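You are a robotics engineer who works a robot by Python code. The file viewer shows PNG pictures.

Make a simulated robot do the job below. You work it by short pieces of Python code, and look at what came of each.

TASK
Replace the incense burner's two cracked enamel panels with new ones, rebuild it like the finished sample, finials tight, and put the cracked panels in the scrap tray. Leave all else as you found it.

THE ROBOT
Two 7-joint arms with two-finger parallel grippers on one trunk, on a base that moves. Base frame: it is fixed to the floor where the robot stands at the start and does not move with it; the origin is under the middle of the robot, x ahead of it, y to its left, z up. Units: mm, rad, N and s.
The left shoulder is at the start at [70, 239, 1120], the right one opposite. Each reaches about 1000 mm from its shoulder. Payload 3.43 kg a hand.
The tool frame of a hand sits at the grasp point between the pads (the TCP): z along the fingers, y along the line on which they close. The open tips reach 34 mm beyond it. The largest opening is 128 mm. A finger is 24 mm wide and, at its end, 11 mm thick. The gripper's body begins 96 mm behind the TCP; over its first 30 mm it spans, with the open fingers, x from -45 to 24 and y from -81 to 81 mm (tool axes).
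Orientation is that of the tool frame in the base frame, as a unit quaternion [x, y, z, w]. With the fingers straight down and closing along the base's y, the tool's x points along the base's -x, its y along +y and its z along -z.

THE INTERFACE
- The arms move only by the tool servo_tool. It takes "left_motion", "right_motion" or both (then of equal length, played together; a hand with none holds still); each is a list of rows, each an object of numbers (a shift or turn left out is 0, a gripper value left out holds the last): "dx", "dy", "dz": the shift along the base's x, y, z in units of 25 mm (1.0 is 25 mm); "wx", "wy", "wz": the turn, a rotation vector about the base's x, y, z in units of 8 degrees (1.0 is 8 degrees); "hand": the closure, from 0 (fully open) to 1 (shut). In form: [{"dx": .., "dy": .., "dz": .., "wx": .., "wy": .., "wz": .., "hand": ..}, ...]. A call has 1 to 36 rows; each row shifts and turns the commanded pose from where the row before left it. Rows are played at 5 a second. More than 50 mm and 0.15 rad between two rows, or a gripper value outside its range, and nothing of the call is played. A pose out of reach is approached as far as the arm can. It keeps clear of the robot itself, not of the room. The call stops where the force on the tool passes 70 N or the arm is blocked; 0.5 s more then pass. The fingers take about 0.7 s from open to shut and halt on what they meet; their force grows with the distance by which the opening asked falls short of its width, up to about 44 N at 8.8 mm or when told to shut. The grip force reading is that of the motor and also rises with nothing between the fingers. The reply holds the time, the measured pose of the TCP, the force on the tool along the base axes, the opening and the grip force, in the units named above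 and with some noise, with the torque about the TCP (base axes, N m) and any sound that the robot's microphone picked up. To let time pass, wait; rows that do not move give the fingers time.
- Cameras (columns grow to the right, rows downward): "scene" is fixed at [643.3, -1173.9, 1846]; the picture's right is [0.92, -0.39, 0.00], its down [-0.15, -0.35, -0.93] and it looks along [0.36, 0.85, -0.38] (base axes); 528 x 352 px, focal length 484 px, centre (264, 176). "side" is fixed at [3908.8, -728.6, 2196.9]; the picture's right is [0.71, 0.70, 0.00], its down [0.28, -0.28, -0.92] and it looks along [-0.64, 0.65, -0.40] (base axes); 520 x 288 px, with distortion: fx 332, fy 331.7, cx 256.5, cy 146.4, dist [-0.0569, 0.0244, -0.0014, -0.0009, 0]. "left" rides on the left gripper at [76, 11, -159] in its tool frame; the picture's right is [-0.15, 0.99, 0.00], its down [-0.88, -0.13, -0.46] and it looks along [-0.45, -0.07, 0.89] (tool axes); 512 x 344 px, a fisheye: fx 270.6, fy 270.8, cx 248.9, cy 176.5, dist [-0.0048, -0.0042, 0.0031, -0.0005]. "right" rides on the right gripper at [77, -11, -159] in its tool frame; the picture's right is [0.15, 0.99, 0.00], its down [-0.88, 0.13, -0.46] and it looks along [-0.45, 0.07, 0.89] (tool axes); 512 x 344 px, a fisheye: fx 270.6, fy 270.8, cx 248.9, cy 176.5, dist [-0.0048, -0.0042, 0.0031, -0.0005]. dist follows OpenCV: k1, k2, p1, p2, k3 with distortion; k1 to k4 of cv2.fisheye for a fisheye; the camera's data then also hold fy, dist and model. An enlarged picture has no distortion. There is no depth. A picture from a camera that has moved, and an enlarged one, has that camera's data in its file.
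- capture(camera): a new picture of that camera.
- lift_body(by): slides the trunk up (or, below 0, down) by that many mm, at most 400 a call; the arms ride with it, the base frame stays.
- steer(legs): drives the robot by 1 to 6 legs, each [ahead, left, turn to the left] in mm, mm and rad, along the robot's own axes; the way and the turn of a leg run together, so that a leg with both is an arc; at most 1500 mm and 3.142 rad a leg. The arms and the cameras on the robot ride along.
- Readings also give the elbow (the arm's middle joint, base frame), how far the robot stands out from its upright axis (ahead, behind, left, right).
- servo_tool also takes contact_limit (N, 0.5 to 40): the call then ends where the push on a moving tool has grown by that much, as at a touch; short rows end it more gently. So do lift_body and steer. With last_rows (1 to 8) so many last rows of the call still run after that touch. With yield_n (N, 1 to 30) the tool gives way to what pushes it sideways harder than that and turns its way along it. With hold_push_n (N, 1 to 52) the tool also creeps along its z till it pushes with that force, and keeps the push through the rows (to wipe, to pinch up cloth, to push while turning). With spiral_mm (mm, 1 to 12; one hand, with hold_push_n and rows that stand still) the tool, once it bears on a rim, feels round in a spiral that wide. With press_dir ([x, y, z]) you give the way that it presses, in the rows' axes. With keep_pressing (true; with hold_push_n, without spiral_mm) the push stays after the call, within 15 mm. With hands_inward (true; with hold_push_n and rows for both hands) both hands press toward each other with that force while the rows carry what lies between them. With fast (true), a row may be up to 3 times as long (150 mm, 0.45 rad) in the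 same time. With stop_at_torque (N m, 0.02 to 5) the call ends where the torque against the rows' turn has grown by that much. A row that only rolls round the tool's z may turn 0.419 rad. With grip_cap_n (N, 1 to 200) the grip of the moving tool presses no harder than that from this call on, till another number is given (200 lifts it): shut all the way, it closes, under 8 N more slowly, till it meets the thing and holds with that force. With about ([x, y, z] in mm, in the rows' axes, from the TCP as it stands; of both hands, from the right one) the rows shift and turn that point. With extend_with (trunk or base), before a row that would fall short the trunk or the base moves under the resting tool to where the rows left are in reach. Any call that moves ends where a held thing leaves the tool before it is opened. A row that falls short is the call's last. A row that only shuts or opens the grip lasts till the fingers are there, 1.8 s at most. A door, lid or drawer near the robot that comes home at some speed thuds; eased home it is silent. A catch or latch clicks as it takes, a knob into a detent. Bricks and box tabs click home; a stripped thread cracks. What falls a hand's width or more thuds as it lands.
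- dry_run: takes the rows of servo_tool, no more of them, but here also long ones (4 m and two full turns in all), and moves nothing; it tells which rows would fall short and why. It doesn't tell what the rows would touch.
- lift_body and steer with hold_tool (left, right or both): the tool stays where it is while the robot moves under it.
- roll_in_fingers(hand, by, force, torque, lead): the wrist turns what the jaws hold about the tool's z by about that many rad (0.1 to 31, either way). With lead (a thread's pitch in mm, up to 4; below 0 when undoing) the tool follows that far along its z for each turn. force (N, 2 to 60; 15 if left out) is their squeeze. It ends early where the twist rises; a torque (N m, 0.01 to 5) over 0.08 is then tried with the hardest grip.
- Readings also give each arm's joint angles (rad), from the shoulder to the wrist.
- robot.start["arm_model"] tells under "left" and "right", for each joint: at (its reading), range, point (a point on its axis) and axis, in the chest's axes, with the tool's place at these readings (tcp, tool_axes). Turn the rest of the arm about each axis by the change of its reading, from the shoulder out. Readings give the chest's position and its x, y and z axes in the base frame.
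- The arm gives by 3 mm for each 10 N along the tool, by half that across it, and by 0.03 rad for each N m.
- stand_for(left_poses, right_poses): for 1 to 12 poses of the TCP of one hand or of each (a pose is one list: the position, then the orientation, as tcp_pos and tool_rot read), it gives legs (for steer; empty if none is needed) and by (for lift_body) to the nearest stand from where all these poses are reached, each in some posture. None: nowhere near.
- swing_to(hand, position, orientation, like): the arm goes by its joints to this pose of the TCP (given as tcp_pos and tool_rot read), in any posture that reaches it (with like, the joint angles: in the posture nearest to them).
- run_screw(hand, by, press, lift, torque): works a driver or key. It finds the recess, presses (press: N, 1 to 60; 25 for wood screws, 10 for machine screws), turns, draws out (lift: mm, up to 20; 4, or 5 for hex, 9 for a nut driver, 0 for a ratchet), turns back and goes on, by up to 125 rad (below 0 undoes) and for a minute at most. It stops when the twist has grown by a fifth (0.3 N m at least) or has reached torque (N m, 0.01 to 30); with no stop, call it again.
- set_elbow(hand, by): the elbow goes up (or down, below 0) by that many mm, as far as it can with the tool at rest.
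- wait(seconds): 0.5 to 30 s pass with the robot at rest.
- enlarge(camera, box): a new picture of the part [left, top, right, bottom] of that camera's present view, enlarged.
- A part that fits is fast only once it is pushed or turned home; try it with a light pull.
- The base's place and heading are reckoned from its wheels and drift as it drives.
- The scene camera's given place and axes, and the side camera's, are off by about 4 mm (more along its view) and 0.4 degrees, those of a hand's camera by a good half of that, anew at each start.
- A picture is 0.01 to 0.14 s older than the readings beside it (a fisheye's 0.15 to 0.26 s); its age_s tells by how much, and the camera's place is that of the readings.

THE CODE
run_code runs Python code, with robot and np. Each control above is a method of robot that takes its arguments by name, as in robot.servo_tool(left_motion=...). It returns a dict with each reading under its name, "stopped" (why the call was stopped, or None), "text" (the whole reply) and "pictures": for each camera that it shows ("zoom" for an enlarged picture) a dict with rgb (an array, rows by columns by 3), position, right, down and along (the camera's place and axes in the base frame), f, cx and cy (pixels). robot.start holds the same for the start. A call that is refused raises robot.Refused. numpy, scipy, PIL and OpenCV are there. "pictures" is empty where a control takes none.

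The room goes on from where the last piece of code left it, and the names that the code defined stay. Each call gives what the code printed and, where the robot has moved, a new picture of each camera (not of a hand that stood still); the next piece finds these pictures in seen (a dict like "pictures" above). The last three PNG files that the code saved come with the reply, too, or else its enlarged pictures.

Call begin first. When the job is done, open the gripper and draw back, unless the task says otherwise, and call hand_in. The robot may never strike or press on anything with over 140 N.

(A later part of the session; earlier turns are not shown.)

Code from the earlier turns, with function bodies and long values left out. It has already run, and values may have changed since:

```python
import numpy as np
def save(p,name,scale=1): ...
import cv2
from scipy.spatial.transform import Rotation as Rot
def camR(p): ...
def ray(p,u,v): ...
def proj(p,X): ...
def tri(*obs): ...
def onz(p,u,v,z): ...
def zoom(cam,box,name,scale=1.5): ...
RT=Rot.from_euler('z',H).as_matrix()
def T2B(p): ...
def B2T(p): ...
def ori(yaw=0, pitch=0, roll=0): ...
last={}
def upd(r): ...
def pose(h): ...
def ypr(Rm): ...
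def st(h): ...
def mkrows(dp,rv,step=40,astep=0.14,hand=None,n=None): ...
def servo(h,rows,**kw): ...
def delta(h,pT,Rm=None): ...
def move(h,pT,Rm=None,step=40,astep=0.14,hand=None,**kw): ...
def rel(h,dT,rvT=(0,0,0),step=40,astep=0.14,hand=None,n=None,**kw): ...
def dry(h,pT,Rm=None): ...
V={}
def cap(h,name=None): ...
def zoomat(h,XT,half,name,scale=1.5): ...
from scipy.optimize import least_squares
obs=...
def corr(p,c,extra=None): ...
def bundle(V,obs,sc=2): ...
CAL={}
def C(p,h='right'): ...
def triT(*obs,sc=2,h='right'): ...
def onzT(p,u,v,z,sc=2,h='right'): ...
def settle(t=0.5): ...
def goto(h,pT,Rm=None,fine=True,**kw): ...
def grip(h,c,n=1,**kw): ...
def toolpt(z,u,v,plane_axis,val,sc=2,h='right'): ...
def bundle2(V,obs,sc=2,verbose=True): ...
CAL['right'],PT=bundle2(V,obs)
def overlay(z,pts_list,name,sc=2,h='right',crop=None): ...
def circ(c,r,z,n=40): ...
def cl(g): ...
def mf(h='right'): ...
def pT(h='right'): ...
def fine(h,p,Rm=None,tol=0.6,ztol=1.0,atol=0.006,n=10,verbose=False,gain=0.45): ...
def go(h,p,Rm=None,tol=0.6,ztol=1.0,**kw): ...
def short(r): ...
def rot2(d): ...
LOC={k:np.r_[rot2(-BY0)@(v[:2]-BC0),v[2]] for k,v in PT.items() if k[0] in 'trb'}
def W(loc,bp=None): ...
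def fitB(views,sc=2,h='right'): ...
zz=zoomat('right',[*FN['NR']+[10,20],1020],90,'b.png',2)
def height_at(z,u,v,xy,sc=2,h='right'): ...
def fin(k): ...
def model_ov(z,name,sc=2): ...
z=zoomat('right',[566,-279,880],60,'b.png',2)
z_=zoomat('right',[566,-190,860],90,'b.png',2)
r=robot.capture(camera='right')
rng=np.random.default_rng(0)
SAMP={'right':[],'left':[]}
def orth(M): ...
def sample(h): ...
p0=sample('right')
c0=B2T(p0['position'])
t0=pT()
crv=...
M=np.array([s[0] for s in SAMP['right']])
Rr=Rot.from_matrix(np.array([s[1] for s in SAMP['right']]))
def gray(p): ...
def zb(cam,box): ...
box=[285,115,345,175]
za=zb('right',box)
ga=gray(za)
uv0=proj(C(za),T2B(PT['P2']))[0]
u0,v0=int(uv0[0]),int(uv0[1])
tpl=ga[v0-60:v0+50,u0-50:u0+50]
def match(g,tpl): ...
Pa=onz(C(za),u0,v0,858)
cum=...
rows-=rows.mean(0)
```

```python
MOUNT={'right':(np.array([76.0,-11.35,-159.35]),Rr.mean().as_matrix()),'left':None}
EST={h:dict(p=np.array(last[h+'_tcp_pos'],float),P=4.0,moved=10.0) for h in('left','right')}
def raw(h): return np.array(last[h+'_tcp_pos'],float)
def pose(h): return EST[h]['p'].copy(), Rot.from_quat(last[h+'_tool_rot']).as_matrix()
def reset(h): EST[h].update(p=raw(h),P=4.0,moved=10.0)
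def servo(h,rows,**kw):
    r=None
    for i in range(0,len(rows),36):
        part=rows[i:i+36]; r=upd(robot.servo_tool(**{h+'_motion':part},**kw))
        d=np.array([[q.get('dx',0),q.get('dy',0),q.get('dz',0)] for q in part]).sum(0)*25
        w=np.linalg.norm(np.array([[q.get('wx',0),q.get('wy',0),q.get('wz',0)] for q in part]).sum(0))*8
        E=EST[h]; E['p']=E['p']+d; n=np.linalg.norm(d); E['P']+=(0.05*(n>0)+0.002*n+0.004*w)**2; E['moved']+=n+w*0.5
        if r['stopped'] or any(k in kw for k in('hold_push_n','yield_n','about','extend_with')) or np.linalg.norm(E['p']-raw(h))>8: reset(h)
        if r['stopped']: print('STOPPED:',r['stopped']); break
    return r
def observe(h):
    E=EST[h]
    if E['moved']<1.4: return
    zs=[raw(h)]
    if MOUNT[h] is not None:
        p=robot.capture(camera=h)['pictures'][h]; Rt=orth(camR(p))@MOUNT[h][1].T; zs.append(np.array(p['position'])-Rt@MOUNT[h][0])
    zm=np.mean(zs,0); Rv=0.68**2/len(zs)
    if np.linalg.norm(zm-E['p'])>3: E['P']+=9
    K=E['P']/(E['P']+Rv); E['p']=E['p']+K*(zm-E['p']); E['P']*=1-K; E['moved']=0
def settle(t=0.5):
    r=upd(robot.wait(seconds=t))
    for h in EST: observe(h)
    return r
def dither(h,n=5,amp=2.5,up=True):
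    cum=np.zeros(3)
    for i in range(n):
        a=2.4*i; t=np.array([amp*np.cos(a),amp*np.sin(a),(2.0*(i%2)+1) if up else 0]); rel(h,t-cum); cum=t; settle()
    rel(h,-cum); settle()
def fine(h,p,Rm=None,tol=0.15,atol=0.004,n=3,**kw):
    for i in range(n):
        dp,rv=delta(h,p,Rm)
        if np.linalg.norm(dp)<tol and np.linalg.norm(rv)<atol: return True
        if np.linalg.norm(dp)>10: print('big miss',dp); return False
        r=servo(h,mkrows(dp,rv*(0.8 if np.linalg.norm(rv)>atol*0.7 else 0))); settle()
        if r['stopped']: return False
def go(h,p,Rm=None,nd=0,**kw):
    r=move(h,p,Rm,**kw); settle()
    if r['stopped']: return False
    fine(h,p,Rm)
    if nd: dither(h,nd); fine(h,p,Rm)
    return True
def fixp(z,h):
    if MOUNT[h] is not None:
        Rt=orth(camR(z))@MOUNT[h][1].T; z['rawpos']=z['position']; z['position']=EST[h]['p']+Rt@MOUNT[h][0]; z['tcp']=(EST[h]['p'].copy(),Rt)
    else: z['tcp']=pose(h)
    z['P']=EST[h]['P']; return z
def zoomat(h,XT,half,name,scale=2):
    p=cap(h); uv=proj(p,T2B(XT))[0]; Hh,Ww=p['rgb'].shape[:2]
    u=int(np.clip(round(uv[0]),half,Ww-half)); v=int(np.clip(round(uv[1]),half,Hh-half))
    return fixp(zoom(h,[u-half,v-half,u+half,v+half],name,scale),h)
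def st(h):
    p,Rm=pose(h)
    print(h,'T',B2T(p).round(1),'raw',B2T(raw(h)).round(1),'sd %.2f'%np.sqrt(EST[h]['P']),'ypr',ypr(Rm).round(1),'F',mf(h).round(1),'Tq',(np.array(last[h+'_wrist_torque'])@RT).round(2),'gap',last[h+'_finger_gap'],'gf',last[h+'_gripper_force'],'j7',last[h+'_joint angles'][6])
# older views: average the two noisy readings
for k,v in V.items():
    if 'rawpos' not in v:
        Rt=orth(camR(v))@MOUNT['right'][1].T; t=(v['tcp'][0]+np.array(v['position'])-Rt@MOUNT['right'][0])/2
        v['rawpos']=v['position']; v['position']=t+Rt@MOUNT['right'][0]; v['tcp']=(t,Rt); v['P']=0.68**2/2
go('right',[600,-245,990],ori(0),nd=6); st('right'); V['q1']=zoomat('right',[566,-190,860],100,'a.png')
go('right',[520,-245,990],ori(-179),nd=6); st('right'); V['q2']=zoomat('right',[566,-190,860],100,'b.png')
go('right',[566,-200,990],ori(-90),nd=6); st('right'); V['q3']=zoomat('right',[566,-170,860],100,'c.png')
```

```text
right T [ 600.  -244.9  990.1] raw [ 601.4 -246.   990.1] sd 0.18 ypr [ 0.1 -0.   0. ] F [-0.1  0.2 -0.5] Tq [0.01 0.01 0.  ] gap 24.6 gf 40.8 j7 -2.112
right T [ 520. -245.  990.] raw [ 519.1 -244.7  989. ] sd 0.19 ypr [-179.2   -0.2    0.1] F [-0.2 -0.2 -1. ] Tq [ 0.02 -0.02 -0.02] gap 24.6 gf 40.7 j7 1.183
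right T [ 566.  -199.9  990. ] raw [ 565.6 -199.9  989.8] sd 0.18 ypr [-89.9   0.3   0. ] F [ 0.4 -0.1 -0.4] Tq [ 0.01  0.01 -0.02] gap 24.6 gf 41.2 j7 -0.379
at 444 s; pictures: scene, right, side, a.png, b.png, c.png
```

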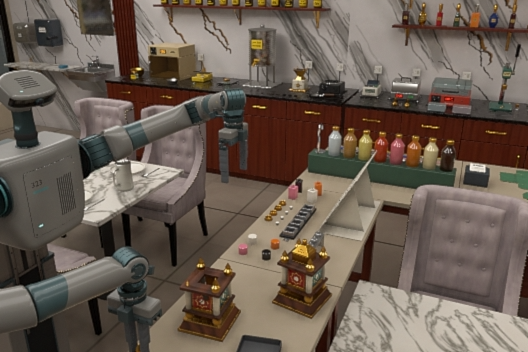

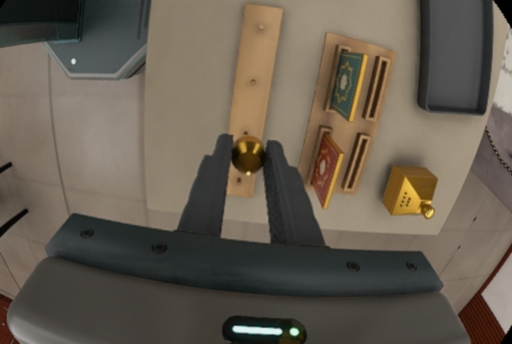

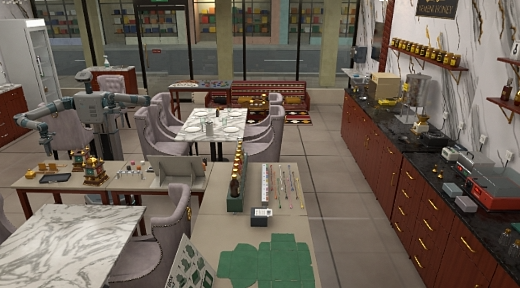

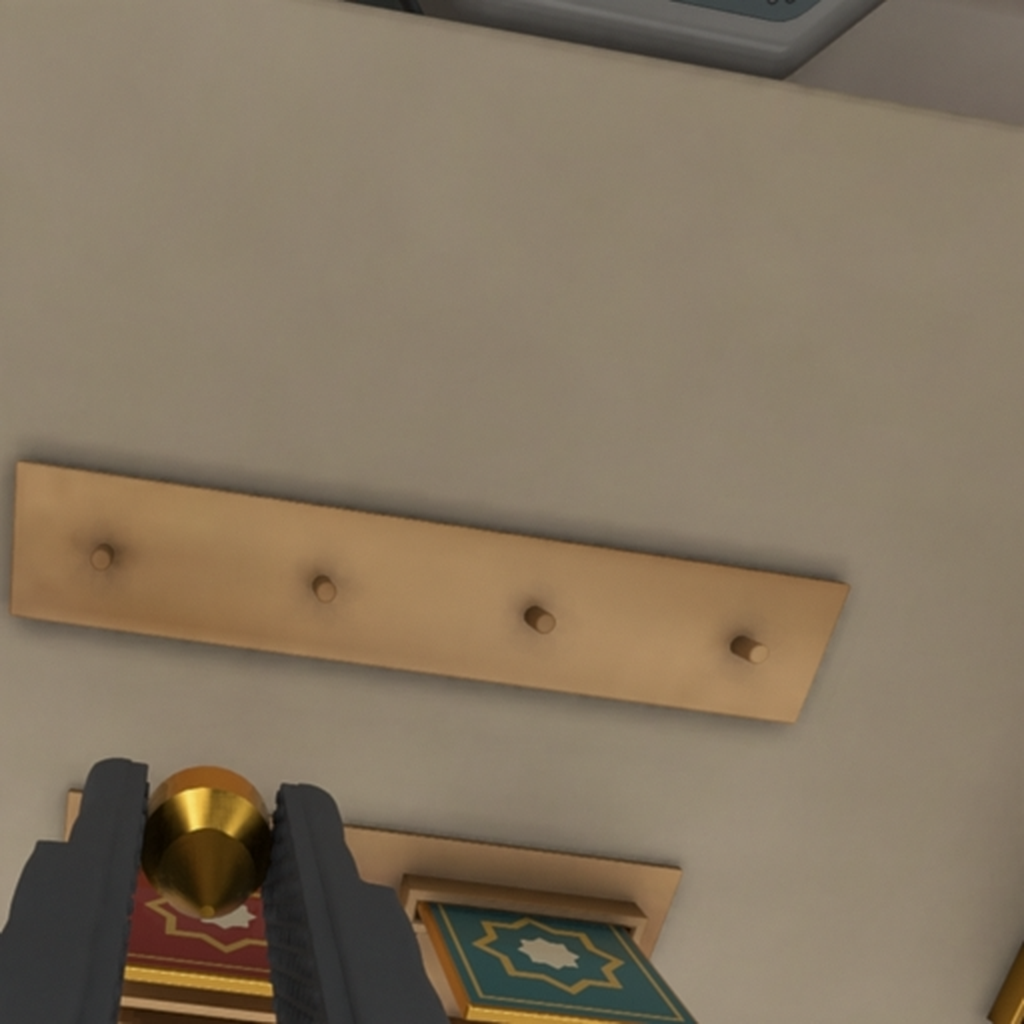

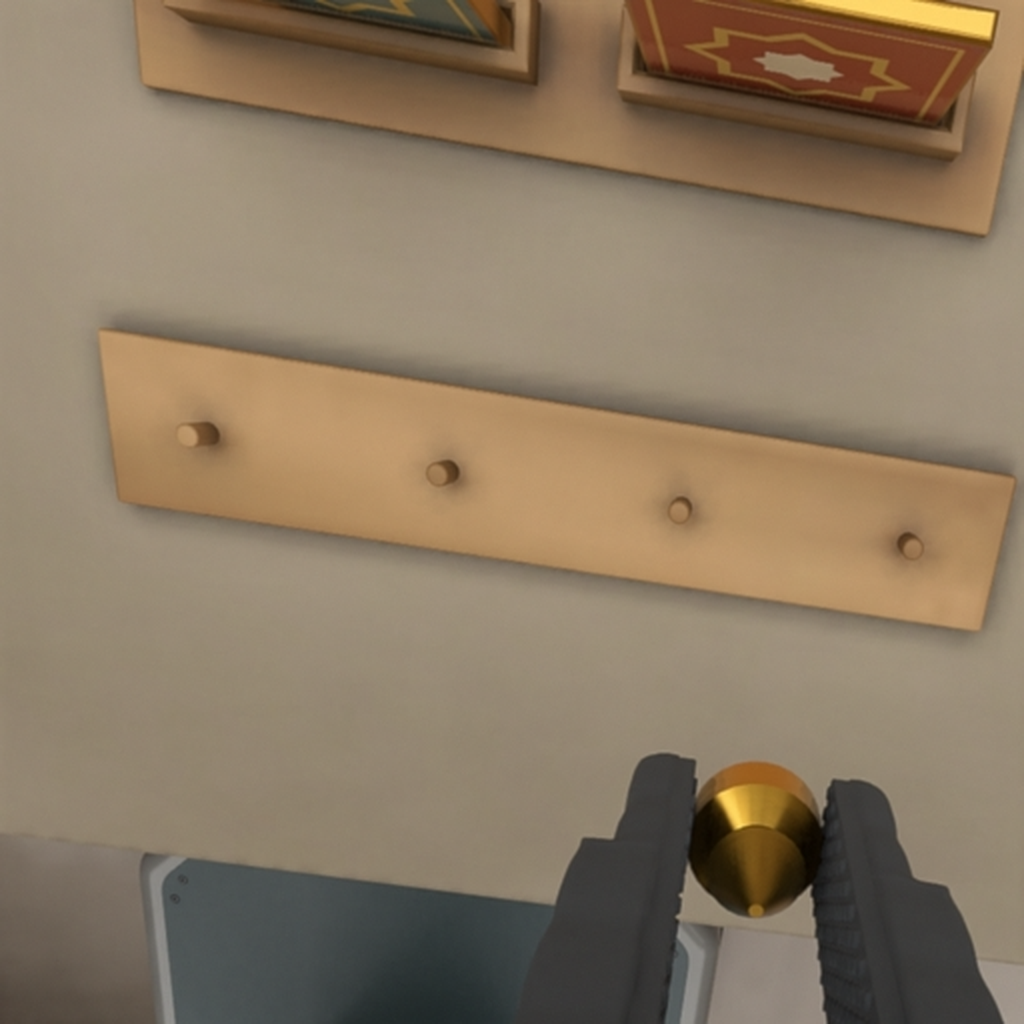

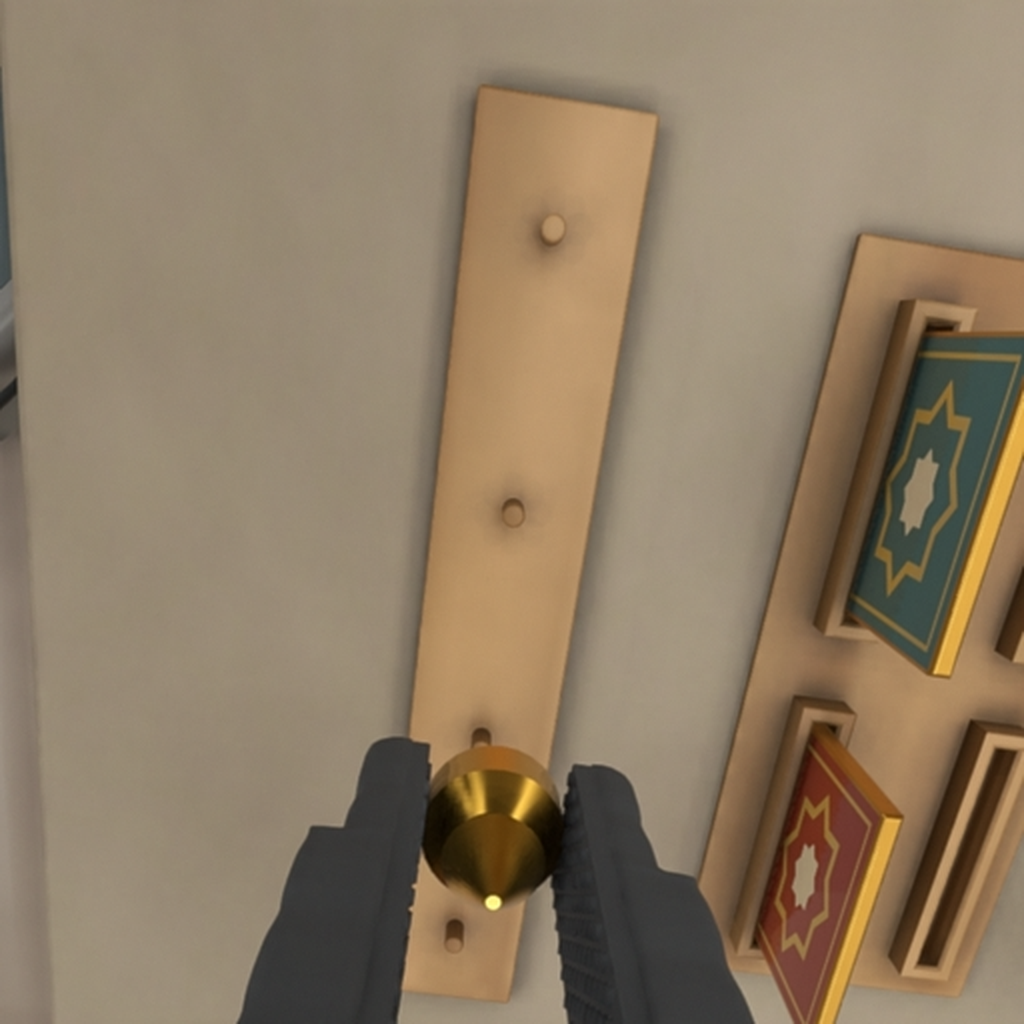

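```python
obs['q1']=dict(P1=(101,558),P2=(325,591),P3=(544,622),P4=(757,653),sNR=(18,462),sNL=(850,586),sFR=(11,614),sFL=(795,724),kNL=(682,869))
obs['q2']=dict(P4=(188,434),P3=(438,473),P2=(680,511),P1=(912,547),sFL=(99,330),sFR=(1015,478),sNL=(120,499),sNR=(980,630),kNL=(143,84),kNR=(987,234),qNR=(991,41),qFR=(997,11))
obs['q3']=dict(P4=(553,228),P3=(513,515),P1=(454,943),sNL=(480,86),sFL=(658,115),sFR=(509,1002),kNL=(861,235),gNR=(932,673),gFR=(948,677),qNL=(886,816),qFL=(902,819))
obs['n1']=dict(tNR=(331,463),tNL=(894,495),tFR=(304,912),rNR=(242,283),rNL=(931,324),rFR=(226,846),bNR=(237,110),bNL=(778,144))
def bundle3(V,obs,sc=2):
    names=sorted({n for o in obs.values() for n in o if sum(n in oo for oo in obs.values())>1}); ks=list(obs)
    X0=np.array([tri(*[(V[k],*(np.array(obs[k][n])/sc)) for k in ks if n in obs[k]])[0] for n in names])
    zc=V['closed']; sg=np.array([np.sqrt(V[k]['P']+0.2**2) for k in ks])[:,None]
    def res(x):
        c=x[:6]; e=x[6:6+6*len(ks)].reshape(-1,6); X=x[6+6*len(ks):].reshape(-1,3); out=[c[:3]/2.5,c[3:]/0.005,(e[:,:3]/sg).ravel(),(e[:,3:]/0.0010).ravel()]
        for i,k in enumerate(ks):
            q=corr(V[k],c,e[i]); idx=[j for j,n in enumerate(names) if n in obs[k]]
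            out.append(((proj(q,X[idx])-np.array([obs[k][names[j]] for j in idx])/sc)/0.5).ravel())
        out.append([(X[names.index('rNR'),2]+X[names.index('rNL'),2]-2*1005.3)/2/0.7])
        for uv in [(390,264.5),(402.5,767)]:
            o,d=ray(corr(zc,c),uv[0]/1.5,uv[1]/1.5); p,Rm=zc['tcp']; o=(o-p)@Rm; d=d@Rm
            out.append([(o+d*(12-o[0])/d[0])[1]/0.25])
        return np.concatenate(out)
    s=least_squares(res,np.r_[np.zeros(6+6*len(ks)),X0.ravel()],x_scale='jac')
    print('rms',np.sqrt(np.mean(s.fun**2)),'cal',s.x[:3],np.degrees(s.x[3:6]),s.fun[-3:])
    X=s.x[6+6*len(ks):].reshape(-1,3)
    print('; '.join(f"{n} {B2T(x).round(1)}" for n,x in zip(names,X)))
    return s.x[:6],{n:B2T(x) for n,x in zip(names,X)}
CAL['right'],PT=bundle3(V,obs)
def held_finial(z,tip,ring_l,ring_r,sc=2):
    pass
for k,uv in [('q1',(207,911)),('q2',(756,910)),('q3',(493,903))]: print([toolpt(V[k],*uv,2,zt) for zt in(-7,-5,-3)])
def ovtool(z,pts,name,sc=2,crop=None,h='right'):
    p,Rm=z['tcp']; overlay(z,[[B2T(p+Rm@np.array(q,float)) for q in pts]],name,sc,h,crop)
z=zoomat('right',pT()+[0,0,-15],30,'a.png')
ovtool(z,circ((0,0),13,19.7)+circ((0,0),13,33.5)+circ((0,0),9,9.7)+[[0,0,-5]]+[[12,y,34] for y in(-13,13)],'a.png')
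```

```text
rms 0.5610644821177089 cal [-0.144 -0.509 -0.81 ] [-0.073  0.098 -0.023] [-0.077 -0.581 -0.642]
P1 [ 565.8 -277.8  868. ]; P2 [ 565.1 -218.5  867.6]; P3 [ 564.4 -159.1  868.3]; P4 [563.6 -99.7 869. ]; bFL [659.1 186.1 860.5]; bNL [510.9 172.8 860. ]; bNR [524.   24.6 860.9]; dFL [ 618.2  136.6 1038.4]; dFR [ 623.4   79.5 1038.2]; dNL [ 560.9  131.7 1038.6]; dNR [ 565.9   74.4 1038.7]; gFL [ 654.9 -106.4  924.1]; gFR [ 655.7 -169.3  925.3]; gNL [ 650.3 -106.9  925.7]; gNR [ 651.7 -169.4  925.7]; kFR [ 723.5 -280.1  856.4]; kNL [633.1 -89.4 855.8]; kNR [ 635.6 -281.4  855.8]; knob [ 592.1  105.3 1076.5]; qFL [ 655.7 -200.9  925.7]; qFR [ 656.9 -263.5  924.6]; qNL [ 651.5 -200.8  926.4]; qNR [ 652.3 -263.2  926.9]; rFL [ 649.6  174.3 1005.2]; rFR [ 660.7   47.7 1005. ]; rNL [ 523.1  163.2 1005.2]; rNR [ 534.4   36.5 1005.3]; sFL [582.6 -75.  858.1]; sFR [ 585.5 -301.6  857.8]; sNL [544.1 -75.6 857.9]; sNR [ 547.  -302.1  858.6]; tFL [ 633.5  155.  1047.4]; tFR [ 641.6   63.9 1047.6]; tNL [ 542.3  147.1 1047.3]; tNR [ 550.4   55.8 1047.4]; uFL [ 600.2  115.2 1061.7]; uNL [ 582.2  113.6 1062.1]
[array([ 1.2, -0.3, -7. ]), array([ 0.2, -0.2, -5. ]), array([-0.8, -0. , -3. ])]
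[array([ 1.2, -0.3, -7. ]), array([ 0.2, -0.2, -5. ]), array([-0.8, -0. , -3. ])]
[array([ 1. , -0.4, -7. ]), array([ 0. , -0.2, -5. ]), array([-1. , -0.1, -3. ])]
at 444 s; pictures: a.png
```

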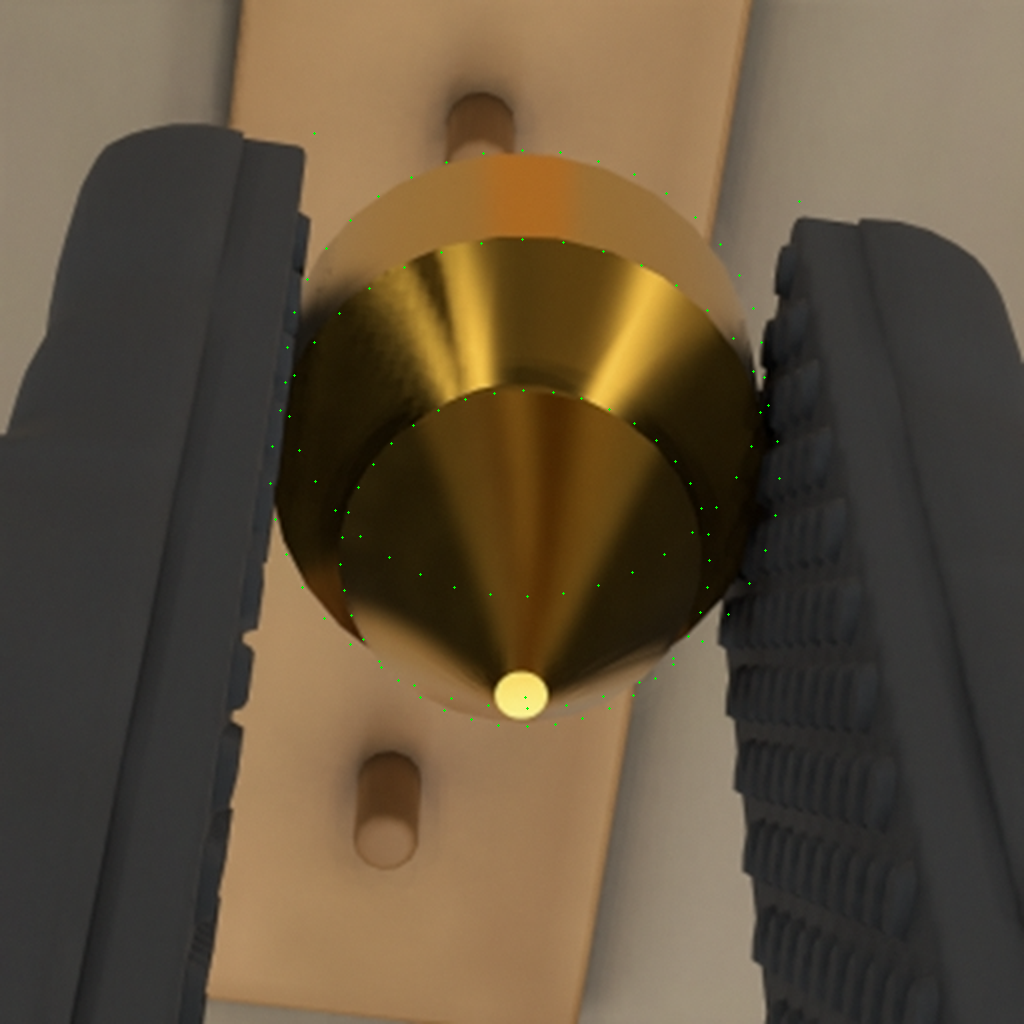

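```python
PEG={1:(565.9,-278.1),2:(565.2,-218.5),3:(564.5,-158.8),4:(563.7,-99.2)}
go('right',[*PEG[1],990],ori(0))
go('right',[*PEG[1],912],ori(0),nd=4,step=15); st('right')
r=rel('right',[0,0,-26],step=0.8,contact_limit=3); settle(); st('right')
z=zoomat('right',pT()+[0,0,-25],45,'a.png',1.5)
z2=zoom('side',[36,152,66,174],'b.png',2)
```

```text
right T [ 565.9 -278.1  912. ] raw [ 566.4 -276.5  912. ] sd 0.20 ypr [ 0.1 -0.3 -0.5] F [-0.2  0.3 -0.7] Tq [-0.01 -0.02 -0.03] gap 24.6 gf 41.1 j7 -2.11
STOPPED: stopped in row 12 (right hand): the force on the tool changed by as much as was asked; the commanded pose now lies on the row's line, as far along as the tool got
right T [ 565.5 -277.   905.1] raw [ 565.7 -276.4  905.1] sd 0.47 ypr [-0.  -0.3 -0.5] F [-0.3 -0.2 -0.4] Tq [0.01 0.05 0.  ] gap 24.6 gf 41.6 j7 -2.112
at 468 s; pictures: scene, right, side, a.png, b.png
```

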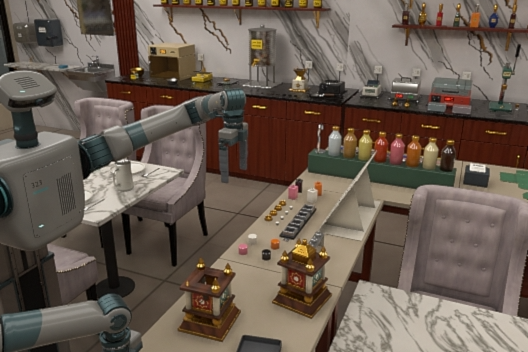

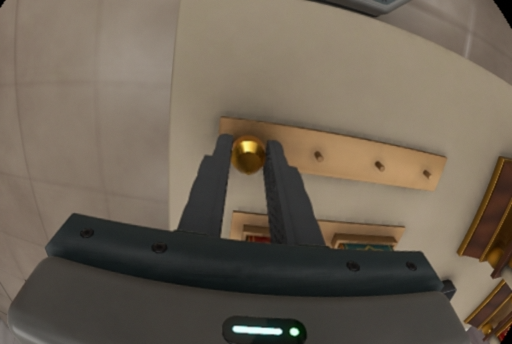

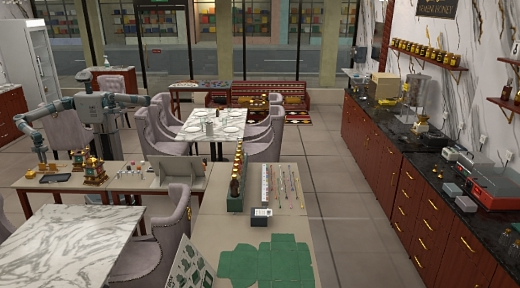

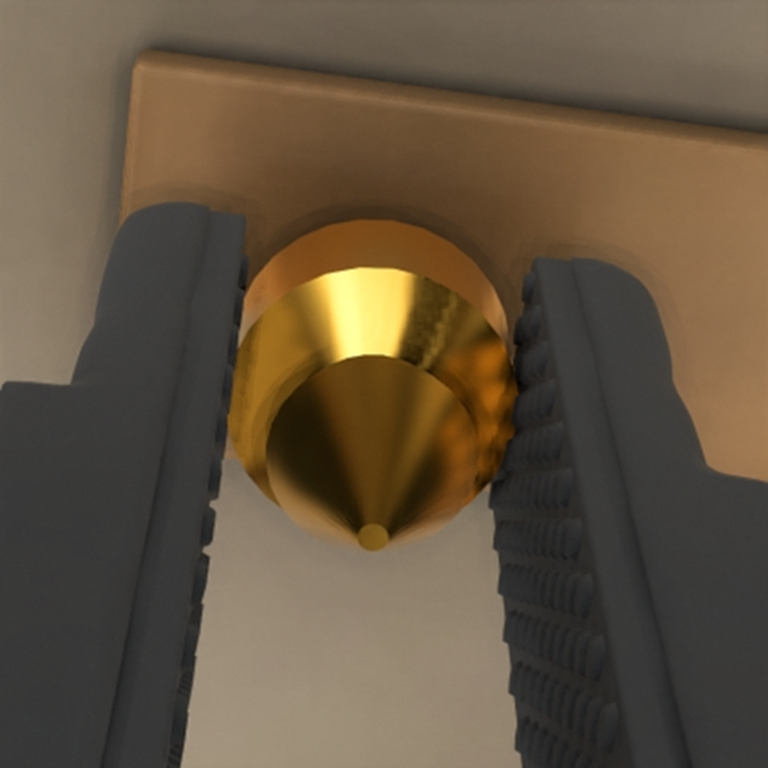

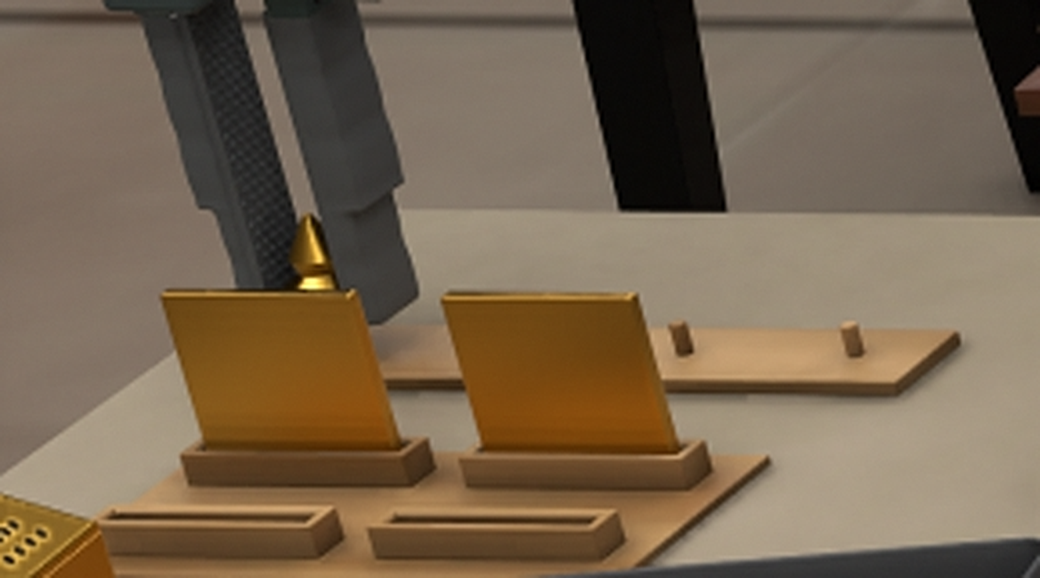

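```python
cn=onzT(z,135,63,857.5,sc=1.5); print('corner',cn,PT['sNR'],'tcp',B2T(z['tcp'][0]),'bottom',B2T(z['tcp'][0]+z['tcp'][1]@[0.1,-0.2,37]))
print('peg by corner',cn[:2]+PT['P1'][:2]-PT['sNR'][:2], toolpt(z,373,537,2,-5,sc=1.5))
r=rel('right',[0,0,-4],step=0.4,contact_limit=6); print(last['right_contact_force'],last['right_wrist_torque']); settle(); st('right')
```

```text
corner [ 545.6 -303.1  857.5] [ 546.952 -302.107  858.556] tcp [ 565.493 -276.989  905.091] bottom [ 565.172 -277.547  868.096]
peg by corner [ 564.473 -278.84 ] [ 0.1 -0.2 -5. ]
[-0.1, -0.9, -1.0] [0.0, 0.01, -0.02]
right T [ 565.9 -277.3  901.3] raw [ 566.6 -277.5  900.9] sd 0.34 ypr [-0.  -0.3 -0.5] F [-0.6 -0.2 -0.8] Tq [-0.01  0.01  0.01] gap 24.6 gf 41.0 j7 -2.114
at 471 s; pictures: scene, right, side
```

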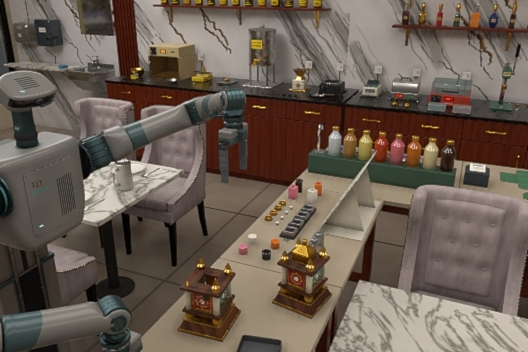

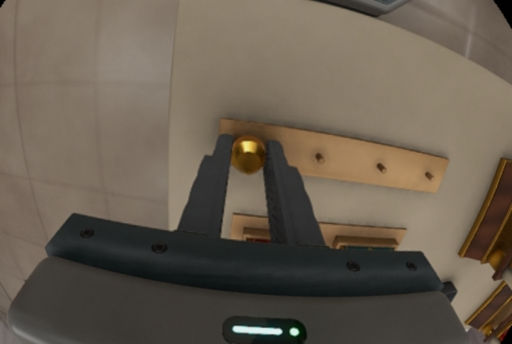

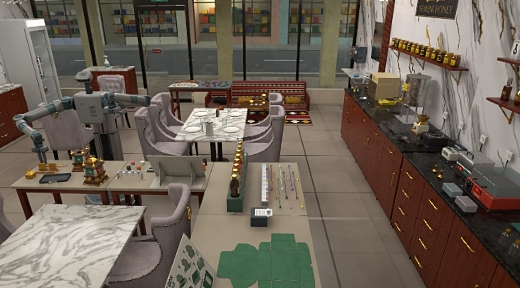

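```python
r=rel('right',[0,0,-14],step=0.6,contact_limit=5); settle(); st('right')
z=zoomat('right',pT()+[0,0,-25],45,'a.png',1.5); print(toolpt(z,373,537,2,-5,sc=1.5))
```

```text
STOPPED: stopped in row 16 (right hand): the force on the tool changed by as much as was asked; the commanded pose now lies on the row's line, as far along as the tool got
right T [ 566.3 -277.7  893.6] raw [ 566.7 -277.7  893.4] sd 0.47 ypr [-0.  -0.3 -0.5] F [-0.3 -0.4 -0.4] Tq [0.01 0.01 0.04] gap 24.6 gf 41.1 j7 -2.115
[ 0.  -0.9 -5. ]
at 475 s; pictures: scene, right, side, a.png
```

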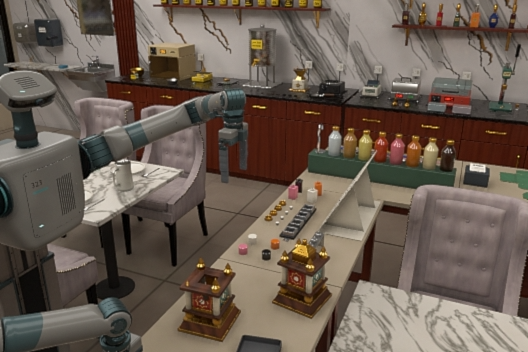

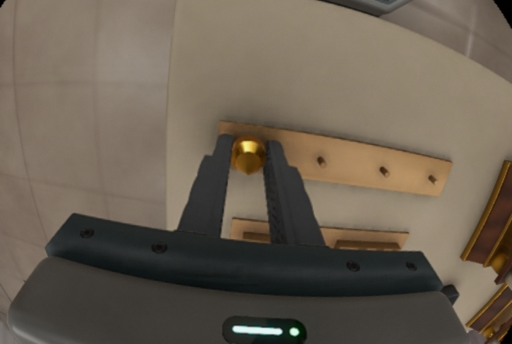

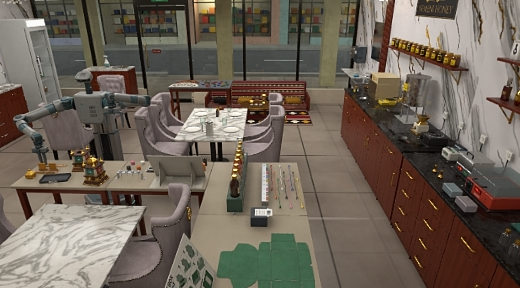

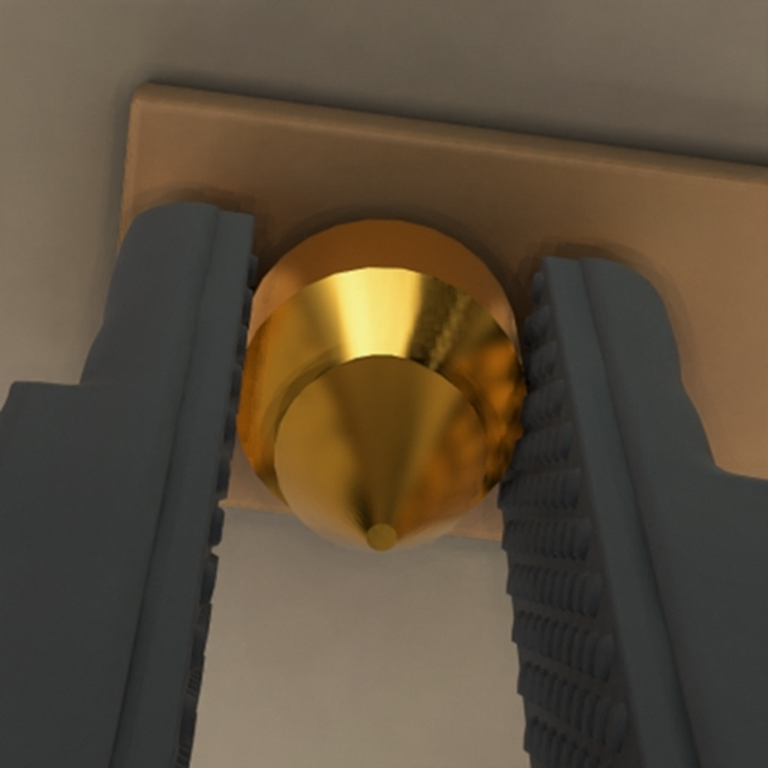

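```python
grip('right',cl(42)); settle(); rel('right',[0,0,60],step=10); settle()
z=zoomat('right',[*PEG[1],875],45,'a.png',1.5)
go('right',[560,-200,1120],ori(0)); go('right',[592,105,1130],ori(0),hand=0,nd=5); st('right')
V['m0']=zoomat('right',[592,105,1020],85,'b.png')
go('right',[592,105,1130],ori(-179),nd=5); st('right')
V['m1']=zoomat('right',[592,105,1020],85,'c.png')
```

```text
right T [ 592.  105. 1130.] raw [ 591.7  106.5 1129.9] sd 0.19 ypr [-0.   0.1  0. ] F [ 0.   0.2 -0.2] Tq [ 0.01 -0.02 -0.01] gap 127.7 gf 0.0 j7 -1.742
right T [ 592.  105. 1130.] raw [ 590.9  104.2 1130.2] sd 0.19 ypr [-179.1   -0.2    0.2] F [0.4 0.1 0. ] Tq [0.02 0.01 0.01] gap 127.7 gf 0.1 j7 1.379
at 514 s; pictures: scene, right, side, a.png, b.png, c.png
```

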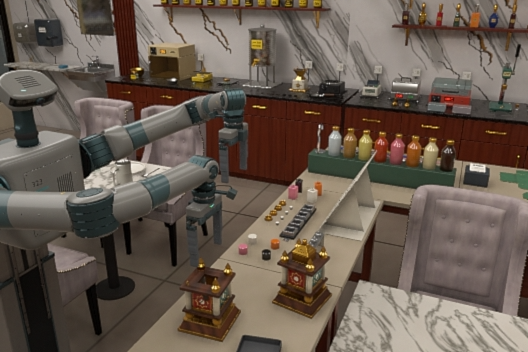

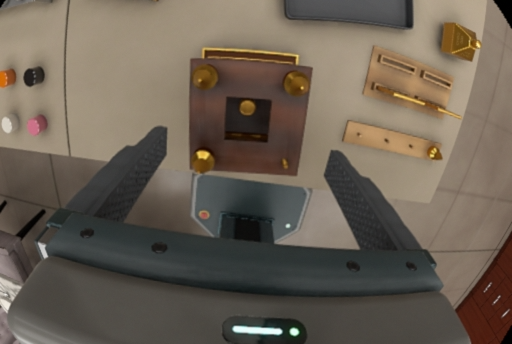

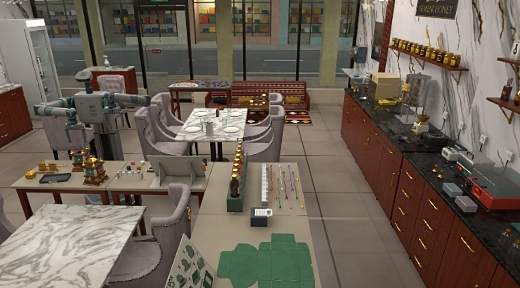

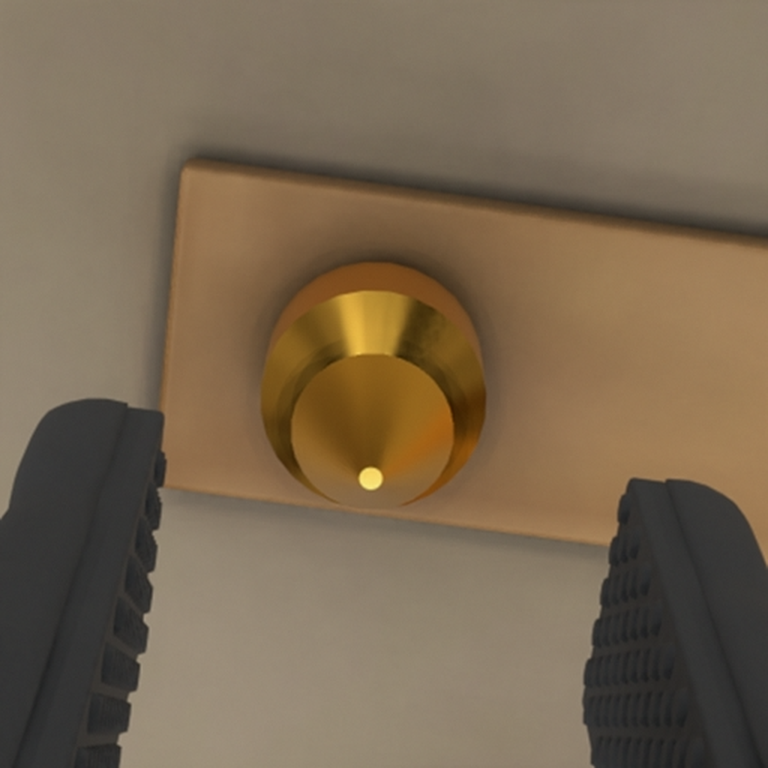

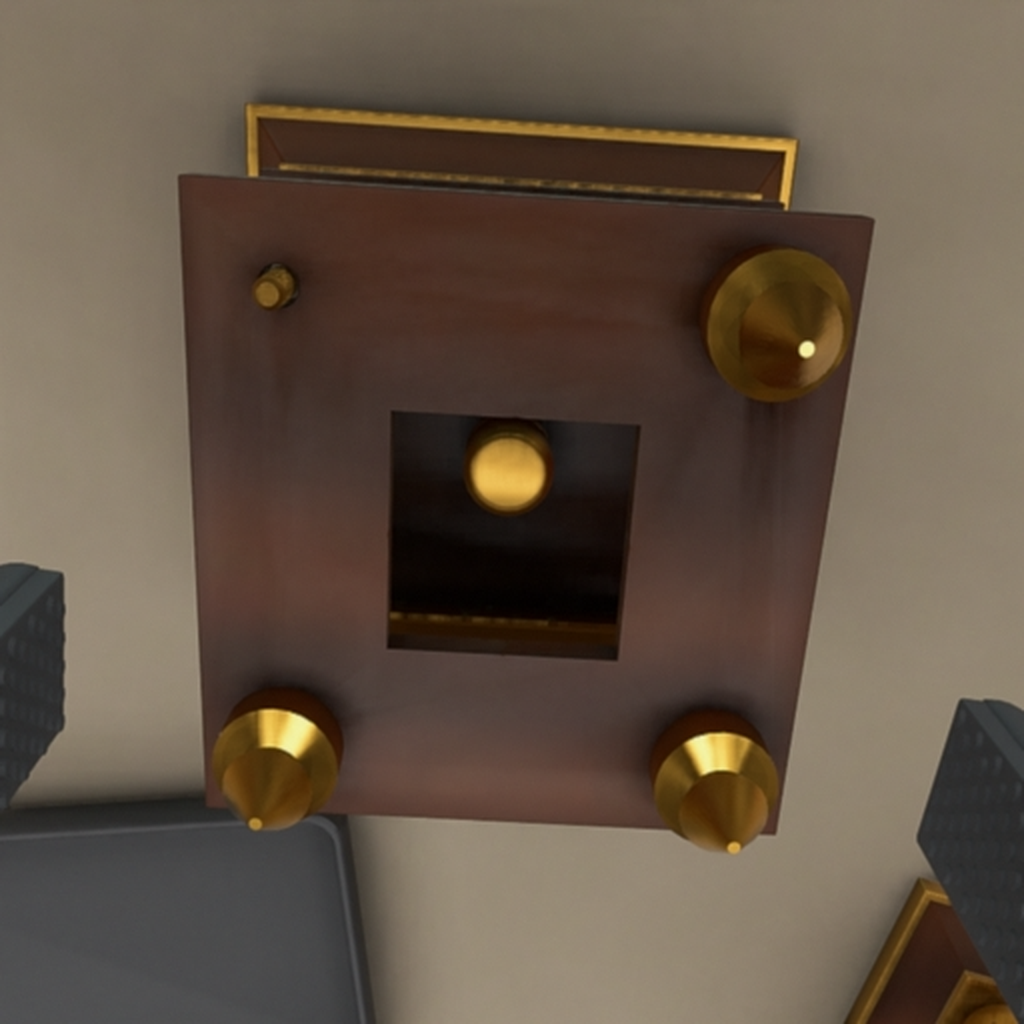

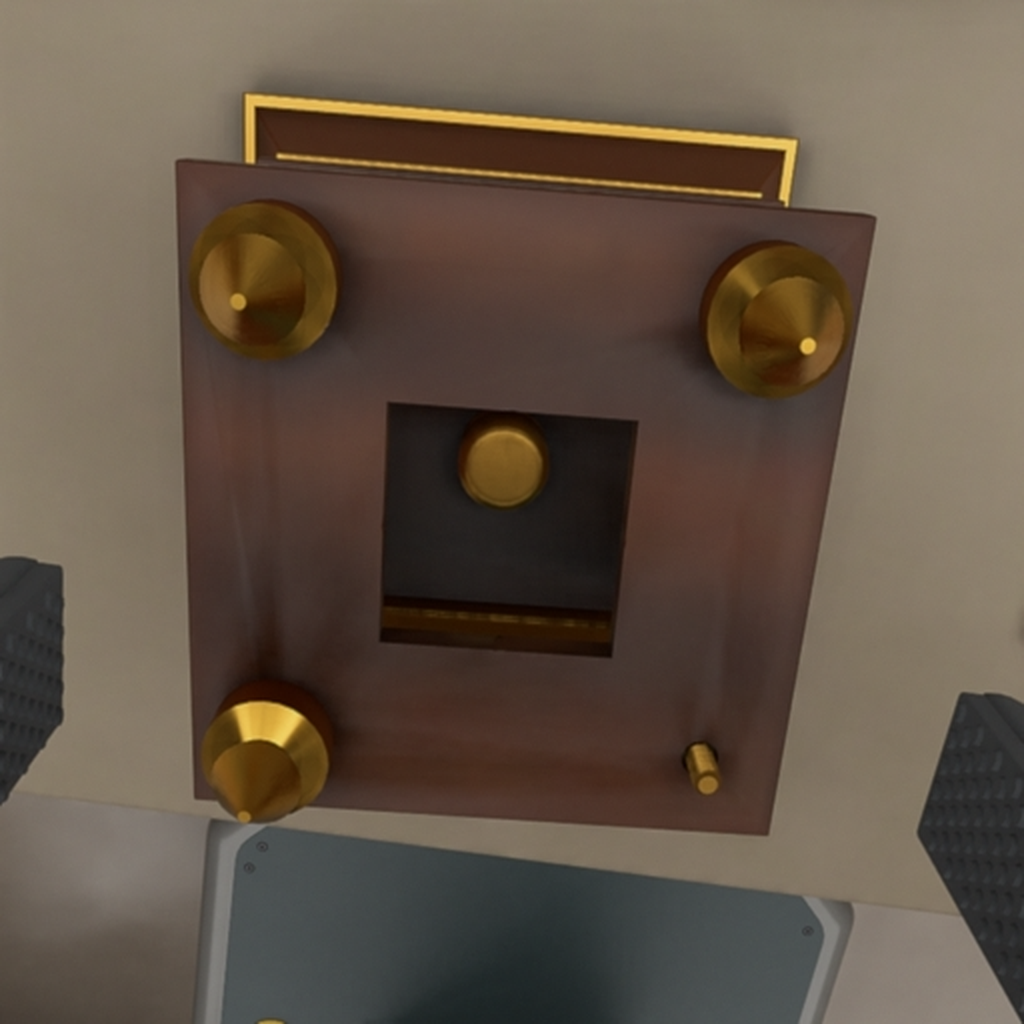

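```python
m0=dict(tNL=(807,349),tFR=(255,824),tFL=(734,848),rNR=(178,178),rNL=(874,221),rFR=(207,806),rFL=(776,834),bNR=(246,104),bNL=(798,140),uNR_=(267,294),hNR=(391,411),hNL=(640,425),hFR=(387,648),hFL=(618,660))
m1=dict(tFL=(238,301),tFR=(808,346),tNL=(244,817),rFL=(175,163),rFR=(876,219),rNL=(194,798),rNR=(769,835),bFL=(245,94),bFR=(798,140),uNR_=(708,785),hFL=(387,402),hFR=(638,421),hNL=(380,641),hNR=(612,657))
for k in m0:
    if k in m1: print(k,triT((V['m0'],*m0[k]),(V['m1'],*m1[k])),PT.get(k))
for o,k in((m0,'m0'),(m1,'m1')): fitB([(V[k],{n:uv for n,uv in o.items() if n in LOC})])
```

```text
tNL (array([ 542.1,  147. , 1047.1]), [0.7, 0.7]) [ 542.31   147.07  1047.293]
tFR (array([ 642. ,   63.6, 1046.3]), [0.3, 0.3]) [ 641.554   63.936 1047.626]
tFL (array([ 633.9,  155.5, 1045.9]), [0.7, 0.7]) [ 633.538  155.046 1047.358]
rNR (array([ 534.8,   36.2, 1005.5]), [0.5, 0.5]) [ 534.352   36.486 1005.255]
rNL (array([ 523.1,  163.3, 1004.7]), [0.9, 0.9]) [ 523.076  163.166 1005.237]
rFR (array([ 661.3,   47.5, 1003.8]), [0.3, 0.3]) [ 660.743   47.694 1005.02 ]
rFL (array([ 649.7,  175. , 1003.4]), [0.9, 0.9]) [ 649.626  174.343 1005.173]
uNR_ (array([ 550.4,   55.4, 1018.7]), [0.5, 0.5]) None
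hNR (array([ 570. ,   78.8, 1004.5]), [0.6, 0.6]) None
hNL (array([ 565.5,  127.4, 1004.2]), [0.7, 0.7]) None
hFR (array([ 618.5,   83.3, 1004.1]), [0.5, 0.5]) None
hFL (array([ 614.1,  132.1, 1003.7]), [0.7, 0.7]) None
fit [592.06 104.71   5.27] res [ 0.9 -0.6 -1.7  3.   1.2  2.9 -3.  -4.5  2.8 -3.9 -2.6  3.9  1.8  4.4 -1.1  0.6  1.9 -0.2]
fit [592.09 106.05   5.16] res [-0.7  1.4 -1.1  0.4 -0.3  0.3  0.1 -2.5  0.9 -2.   0.2  1.9 -0.3  2.   0.1  0.   1.9 -0.2]
at 514 s; pictures: none, as the robot has not moved
```

```python
obs['m0']=m0; obs['m1']=m1
CAL['right'],PT=bundle3(V,obs)
for o,k in((m0,'m0'),(m1,'m1')): fitB([(V[k],{n:uv for n,uv in o.items() if n in LOC})])
BP=fitB([(V[k],{n:uv for n,uv in o.items() if n in LOC}) for o,k in((m0,'m0'),(m1,'m1'))])
def roll(h,**kw):
    r=upd(robot.roll_in_fingers(hand=h,**kw)); reset(h); print(short(r)); settle(); return r
def undo(k,yaw=0):
    go('right',[*fin(k),1110],ori(yaw),hand=cl(42))
    if not go('right',[*fin(k),1043],ori(yaw),step=5,contact_limit=6): return
    st('right')
    for i in range(5):
        r=roll('right',by=-25,force=20,lead=-1.0); st('right')
        if r['stopped']: break
    return r
r=undo('FR')
z=zoomat('right',pT()+[0,0,-25],70,'a.png'); model_ov(z,'a.png')
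```

```text
rms 0.5950697655595276 cal [-0.113 -0.388 -0.938] [-0.075  0.11   0.005] [-0.099 -0.221 -0.458]
P1 [ 565.8 -277.8  868.4]; P2 [ 565.2 -218.5  868.1]; P3 [ 564.4 -159.1  868.7]; P4 [563.6 -99.8 869.4]; bFL [659.8 186.5 859.1]; bFR [673.3  35.3 844.8]; bNL [511. 173. 860.]; bNR [524.1  24.6 860.8]; dFL [ 618.5  136.7 1038.4]; dFR [ 623.6   79.5 1038.2]; dNL [ 561.1  131.8 1038.7]; dNR [ 566.1   74.4 1038.8]; gFL [ 654.9 -106.5  924.5]; gFR [ 655.6 -169.4  925.7]; gNL [ 650.3 -107.1  926. ]; gNR [ 651.7 -169.5  926. ]; hFL [ 614.2  132.  1004.9]; hFR [ 618.5   83.4 1005.1]; hNL [ 565.8  127.5 1005. ]; hNR [ 570.2   79.  1005.2]; kFR [ 723.4 -280.1  856.8]; kNL [633.1 -89.6 856.2]; kNR [ 635.5 -281.4  856.2]; knob [ 592.3  105.3 1076.6]; qFL [ 655.7 -200.9  926.1]; qFR [ 656.8 -263.5  925. ]; qNL [ 651.5 -200.8  926.8]; qNR [ 652.3 -263.2  927.3]; rFL [ 649.8  174.6 1005.2]; rFR [ 661.1   47.6 1005. ]; rNL [ 523.3  163.3 1005.3]; rNR [ 534.6   36.4 1005.2]; sFL [582.7 -75.1 858.5]; sFR [ 585.5 -301.5  858.2]; sNL [544.2 -75.8 858.3]; sNR [ 547. -302.  859.]; tFL [ 633.9  155.2 1047.3]; tFR [ 641.9   63.8 1047.5]; tNL [ 542.5  147.1 1047.5]; tNR [ 550.6   55.8 1047.5]; uFL [ 600.5  115.2 1061.8]; uNL [ 582.4  113.6 1062.2]; uNR_ [ 550.5   55.6 1019.1]
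fit [592.13 104.86   5.24] res [ 0.8 -0.5 -1.5  2.8  1.1  2.6 -2.7 -4.3  2.6 -3.7 -2.5  3.7  1.6  4.2 -1.2  0.6  1.6 -0.1]
fit [592.03 105.92   5.13] res [-0.4  1.4 -1.2  0.4 -0.1  0.1  0.3 -2.4  0.7 -1.9  0.3  1.7 -0.5  1.7 -0.1  0.1  1.6 -0.1]
fit [592.09 105.38   5.24] res [ 4.1 -0.3  1.4  3.   3.9  2.8  0.2 -4.1  5.5 -3.5 -0.1  3.9  4.   4.3  0.8  0.8  3.5  0.1  2.4  2.1  1.6 -0.1  3.2  0.6  2.7 -1.6  3.  -2.5  3.3
  2.3  2.5  1.4  1.4  0.8  3.1 -0.7]
right T [ 642.1   63.8 1043. ] raw [ 642.5   64.  1042.9] sd 0.30 ypr [-0.1 -0.   0.1] F [0.  0.2 0.2] Tq [-0.03 -0.02 -0.01] gap 41.9 gf 0.0 j7 -1.894
t: 591.5 | fingers rolled: -13.282 | strokes: 6
right T [ 642.    63.3 1044.8] raw [ 642.5   63.9 1044.7] sd 0.47 ypr [40.4 -0.7  0.1] F [0.  0.1 0. ] Tq [-0.02  0.04  0.04] gap 39.7 gf 0.0 j7 -2.608
t: 661.6 | fingers rolled: -15.708 | strokes: 6
right T [ 643.2   63.7 1046.5] raw [ 643.5   64.1 1046.1] sd 0.47 ypr [39.9 -1.  -0.6] F [0.1 0.3 0.1] Tq [0.04 0.01 0.03] gap 38.6 gf 0.0 j7 -2.601
t: 718.9 | fingers rolled: -12.566 | strokes: 5 | stopped: it has come off its thread and is still held
right T [ 642.    64.7 1055.7] raw [ 641.5   64.4 1056.6] sd 0.47 ypr [39.9 -0.8 -1.1] F [-0.3  0.  -0.7] Tq [0.02 0.02 0.03] gap 24.2 gf 43.3 j7 -2.592
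at 719 s; pictures: scene, right, side, a.png
```

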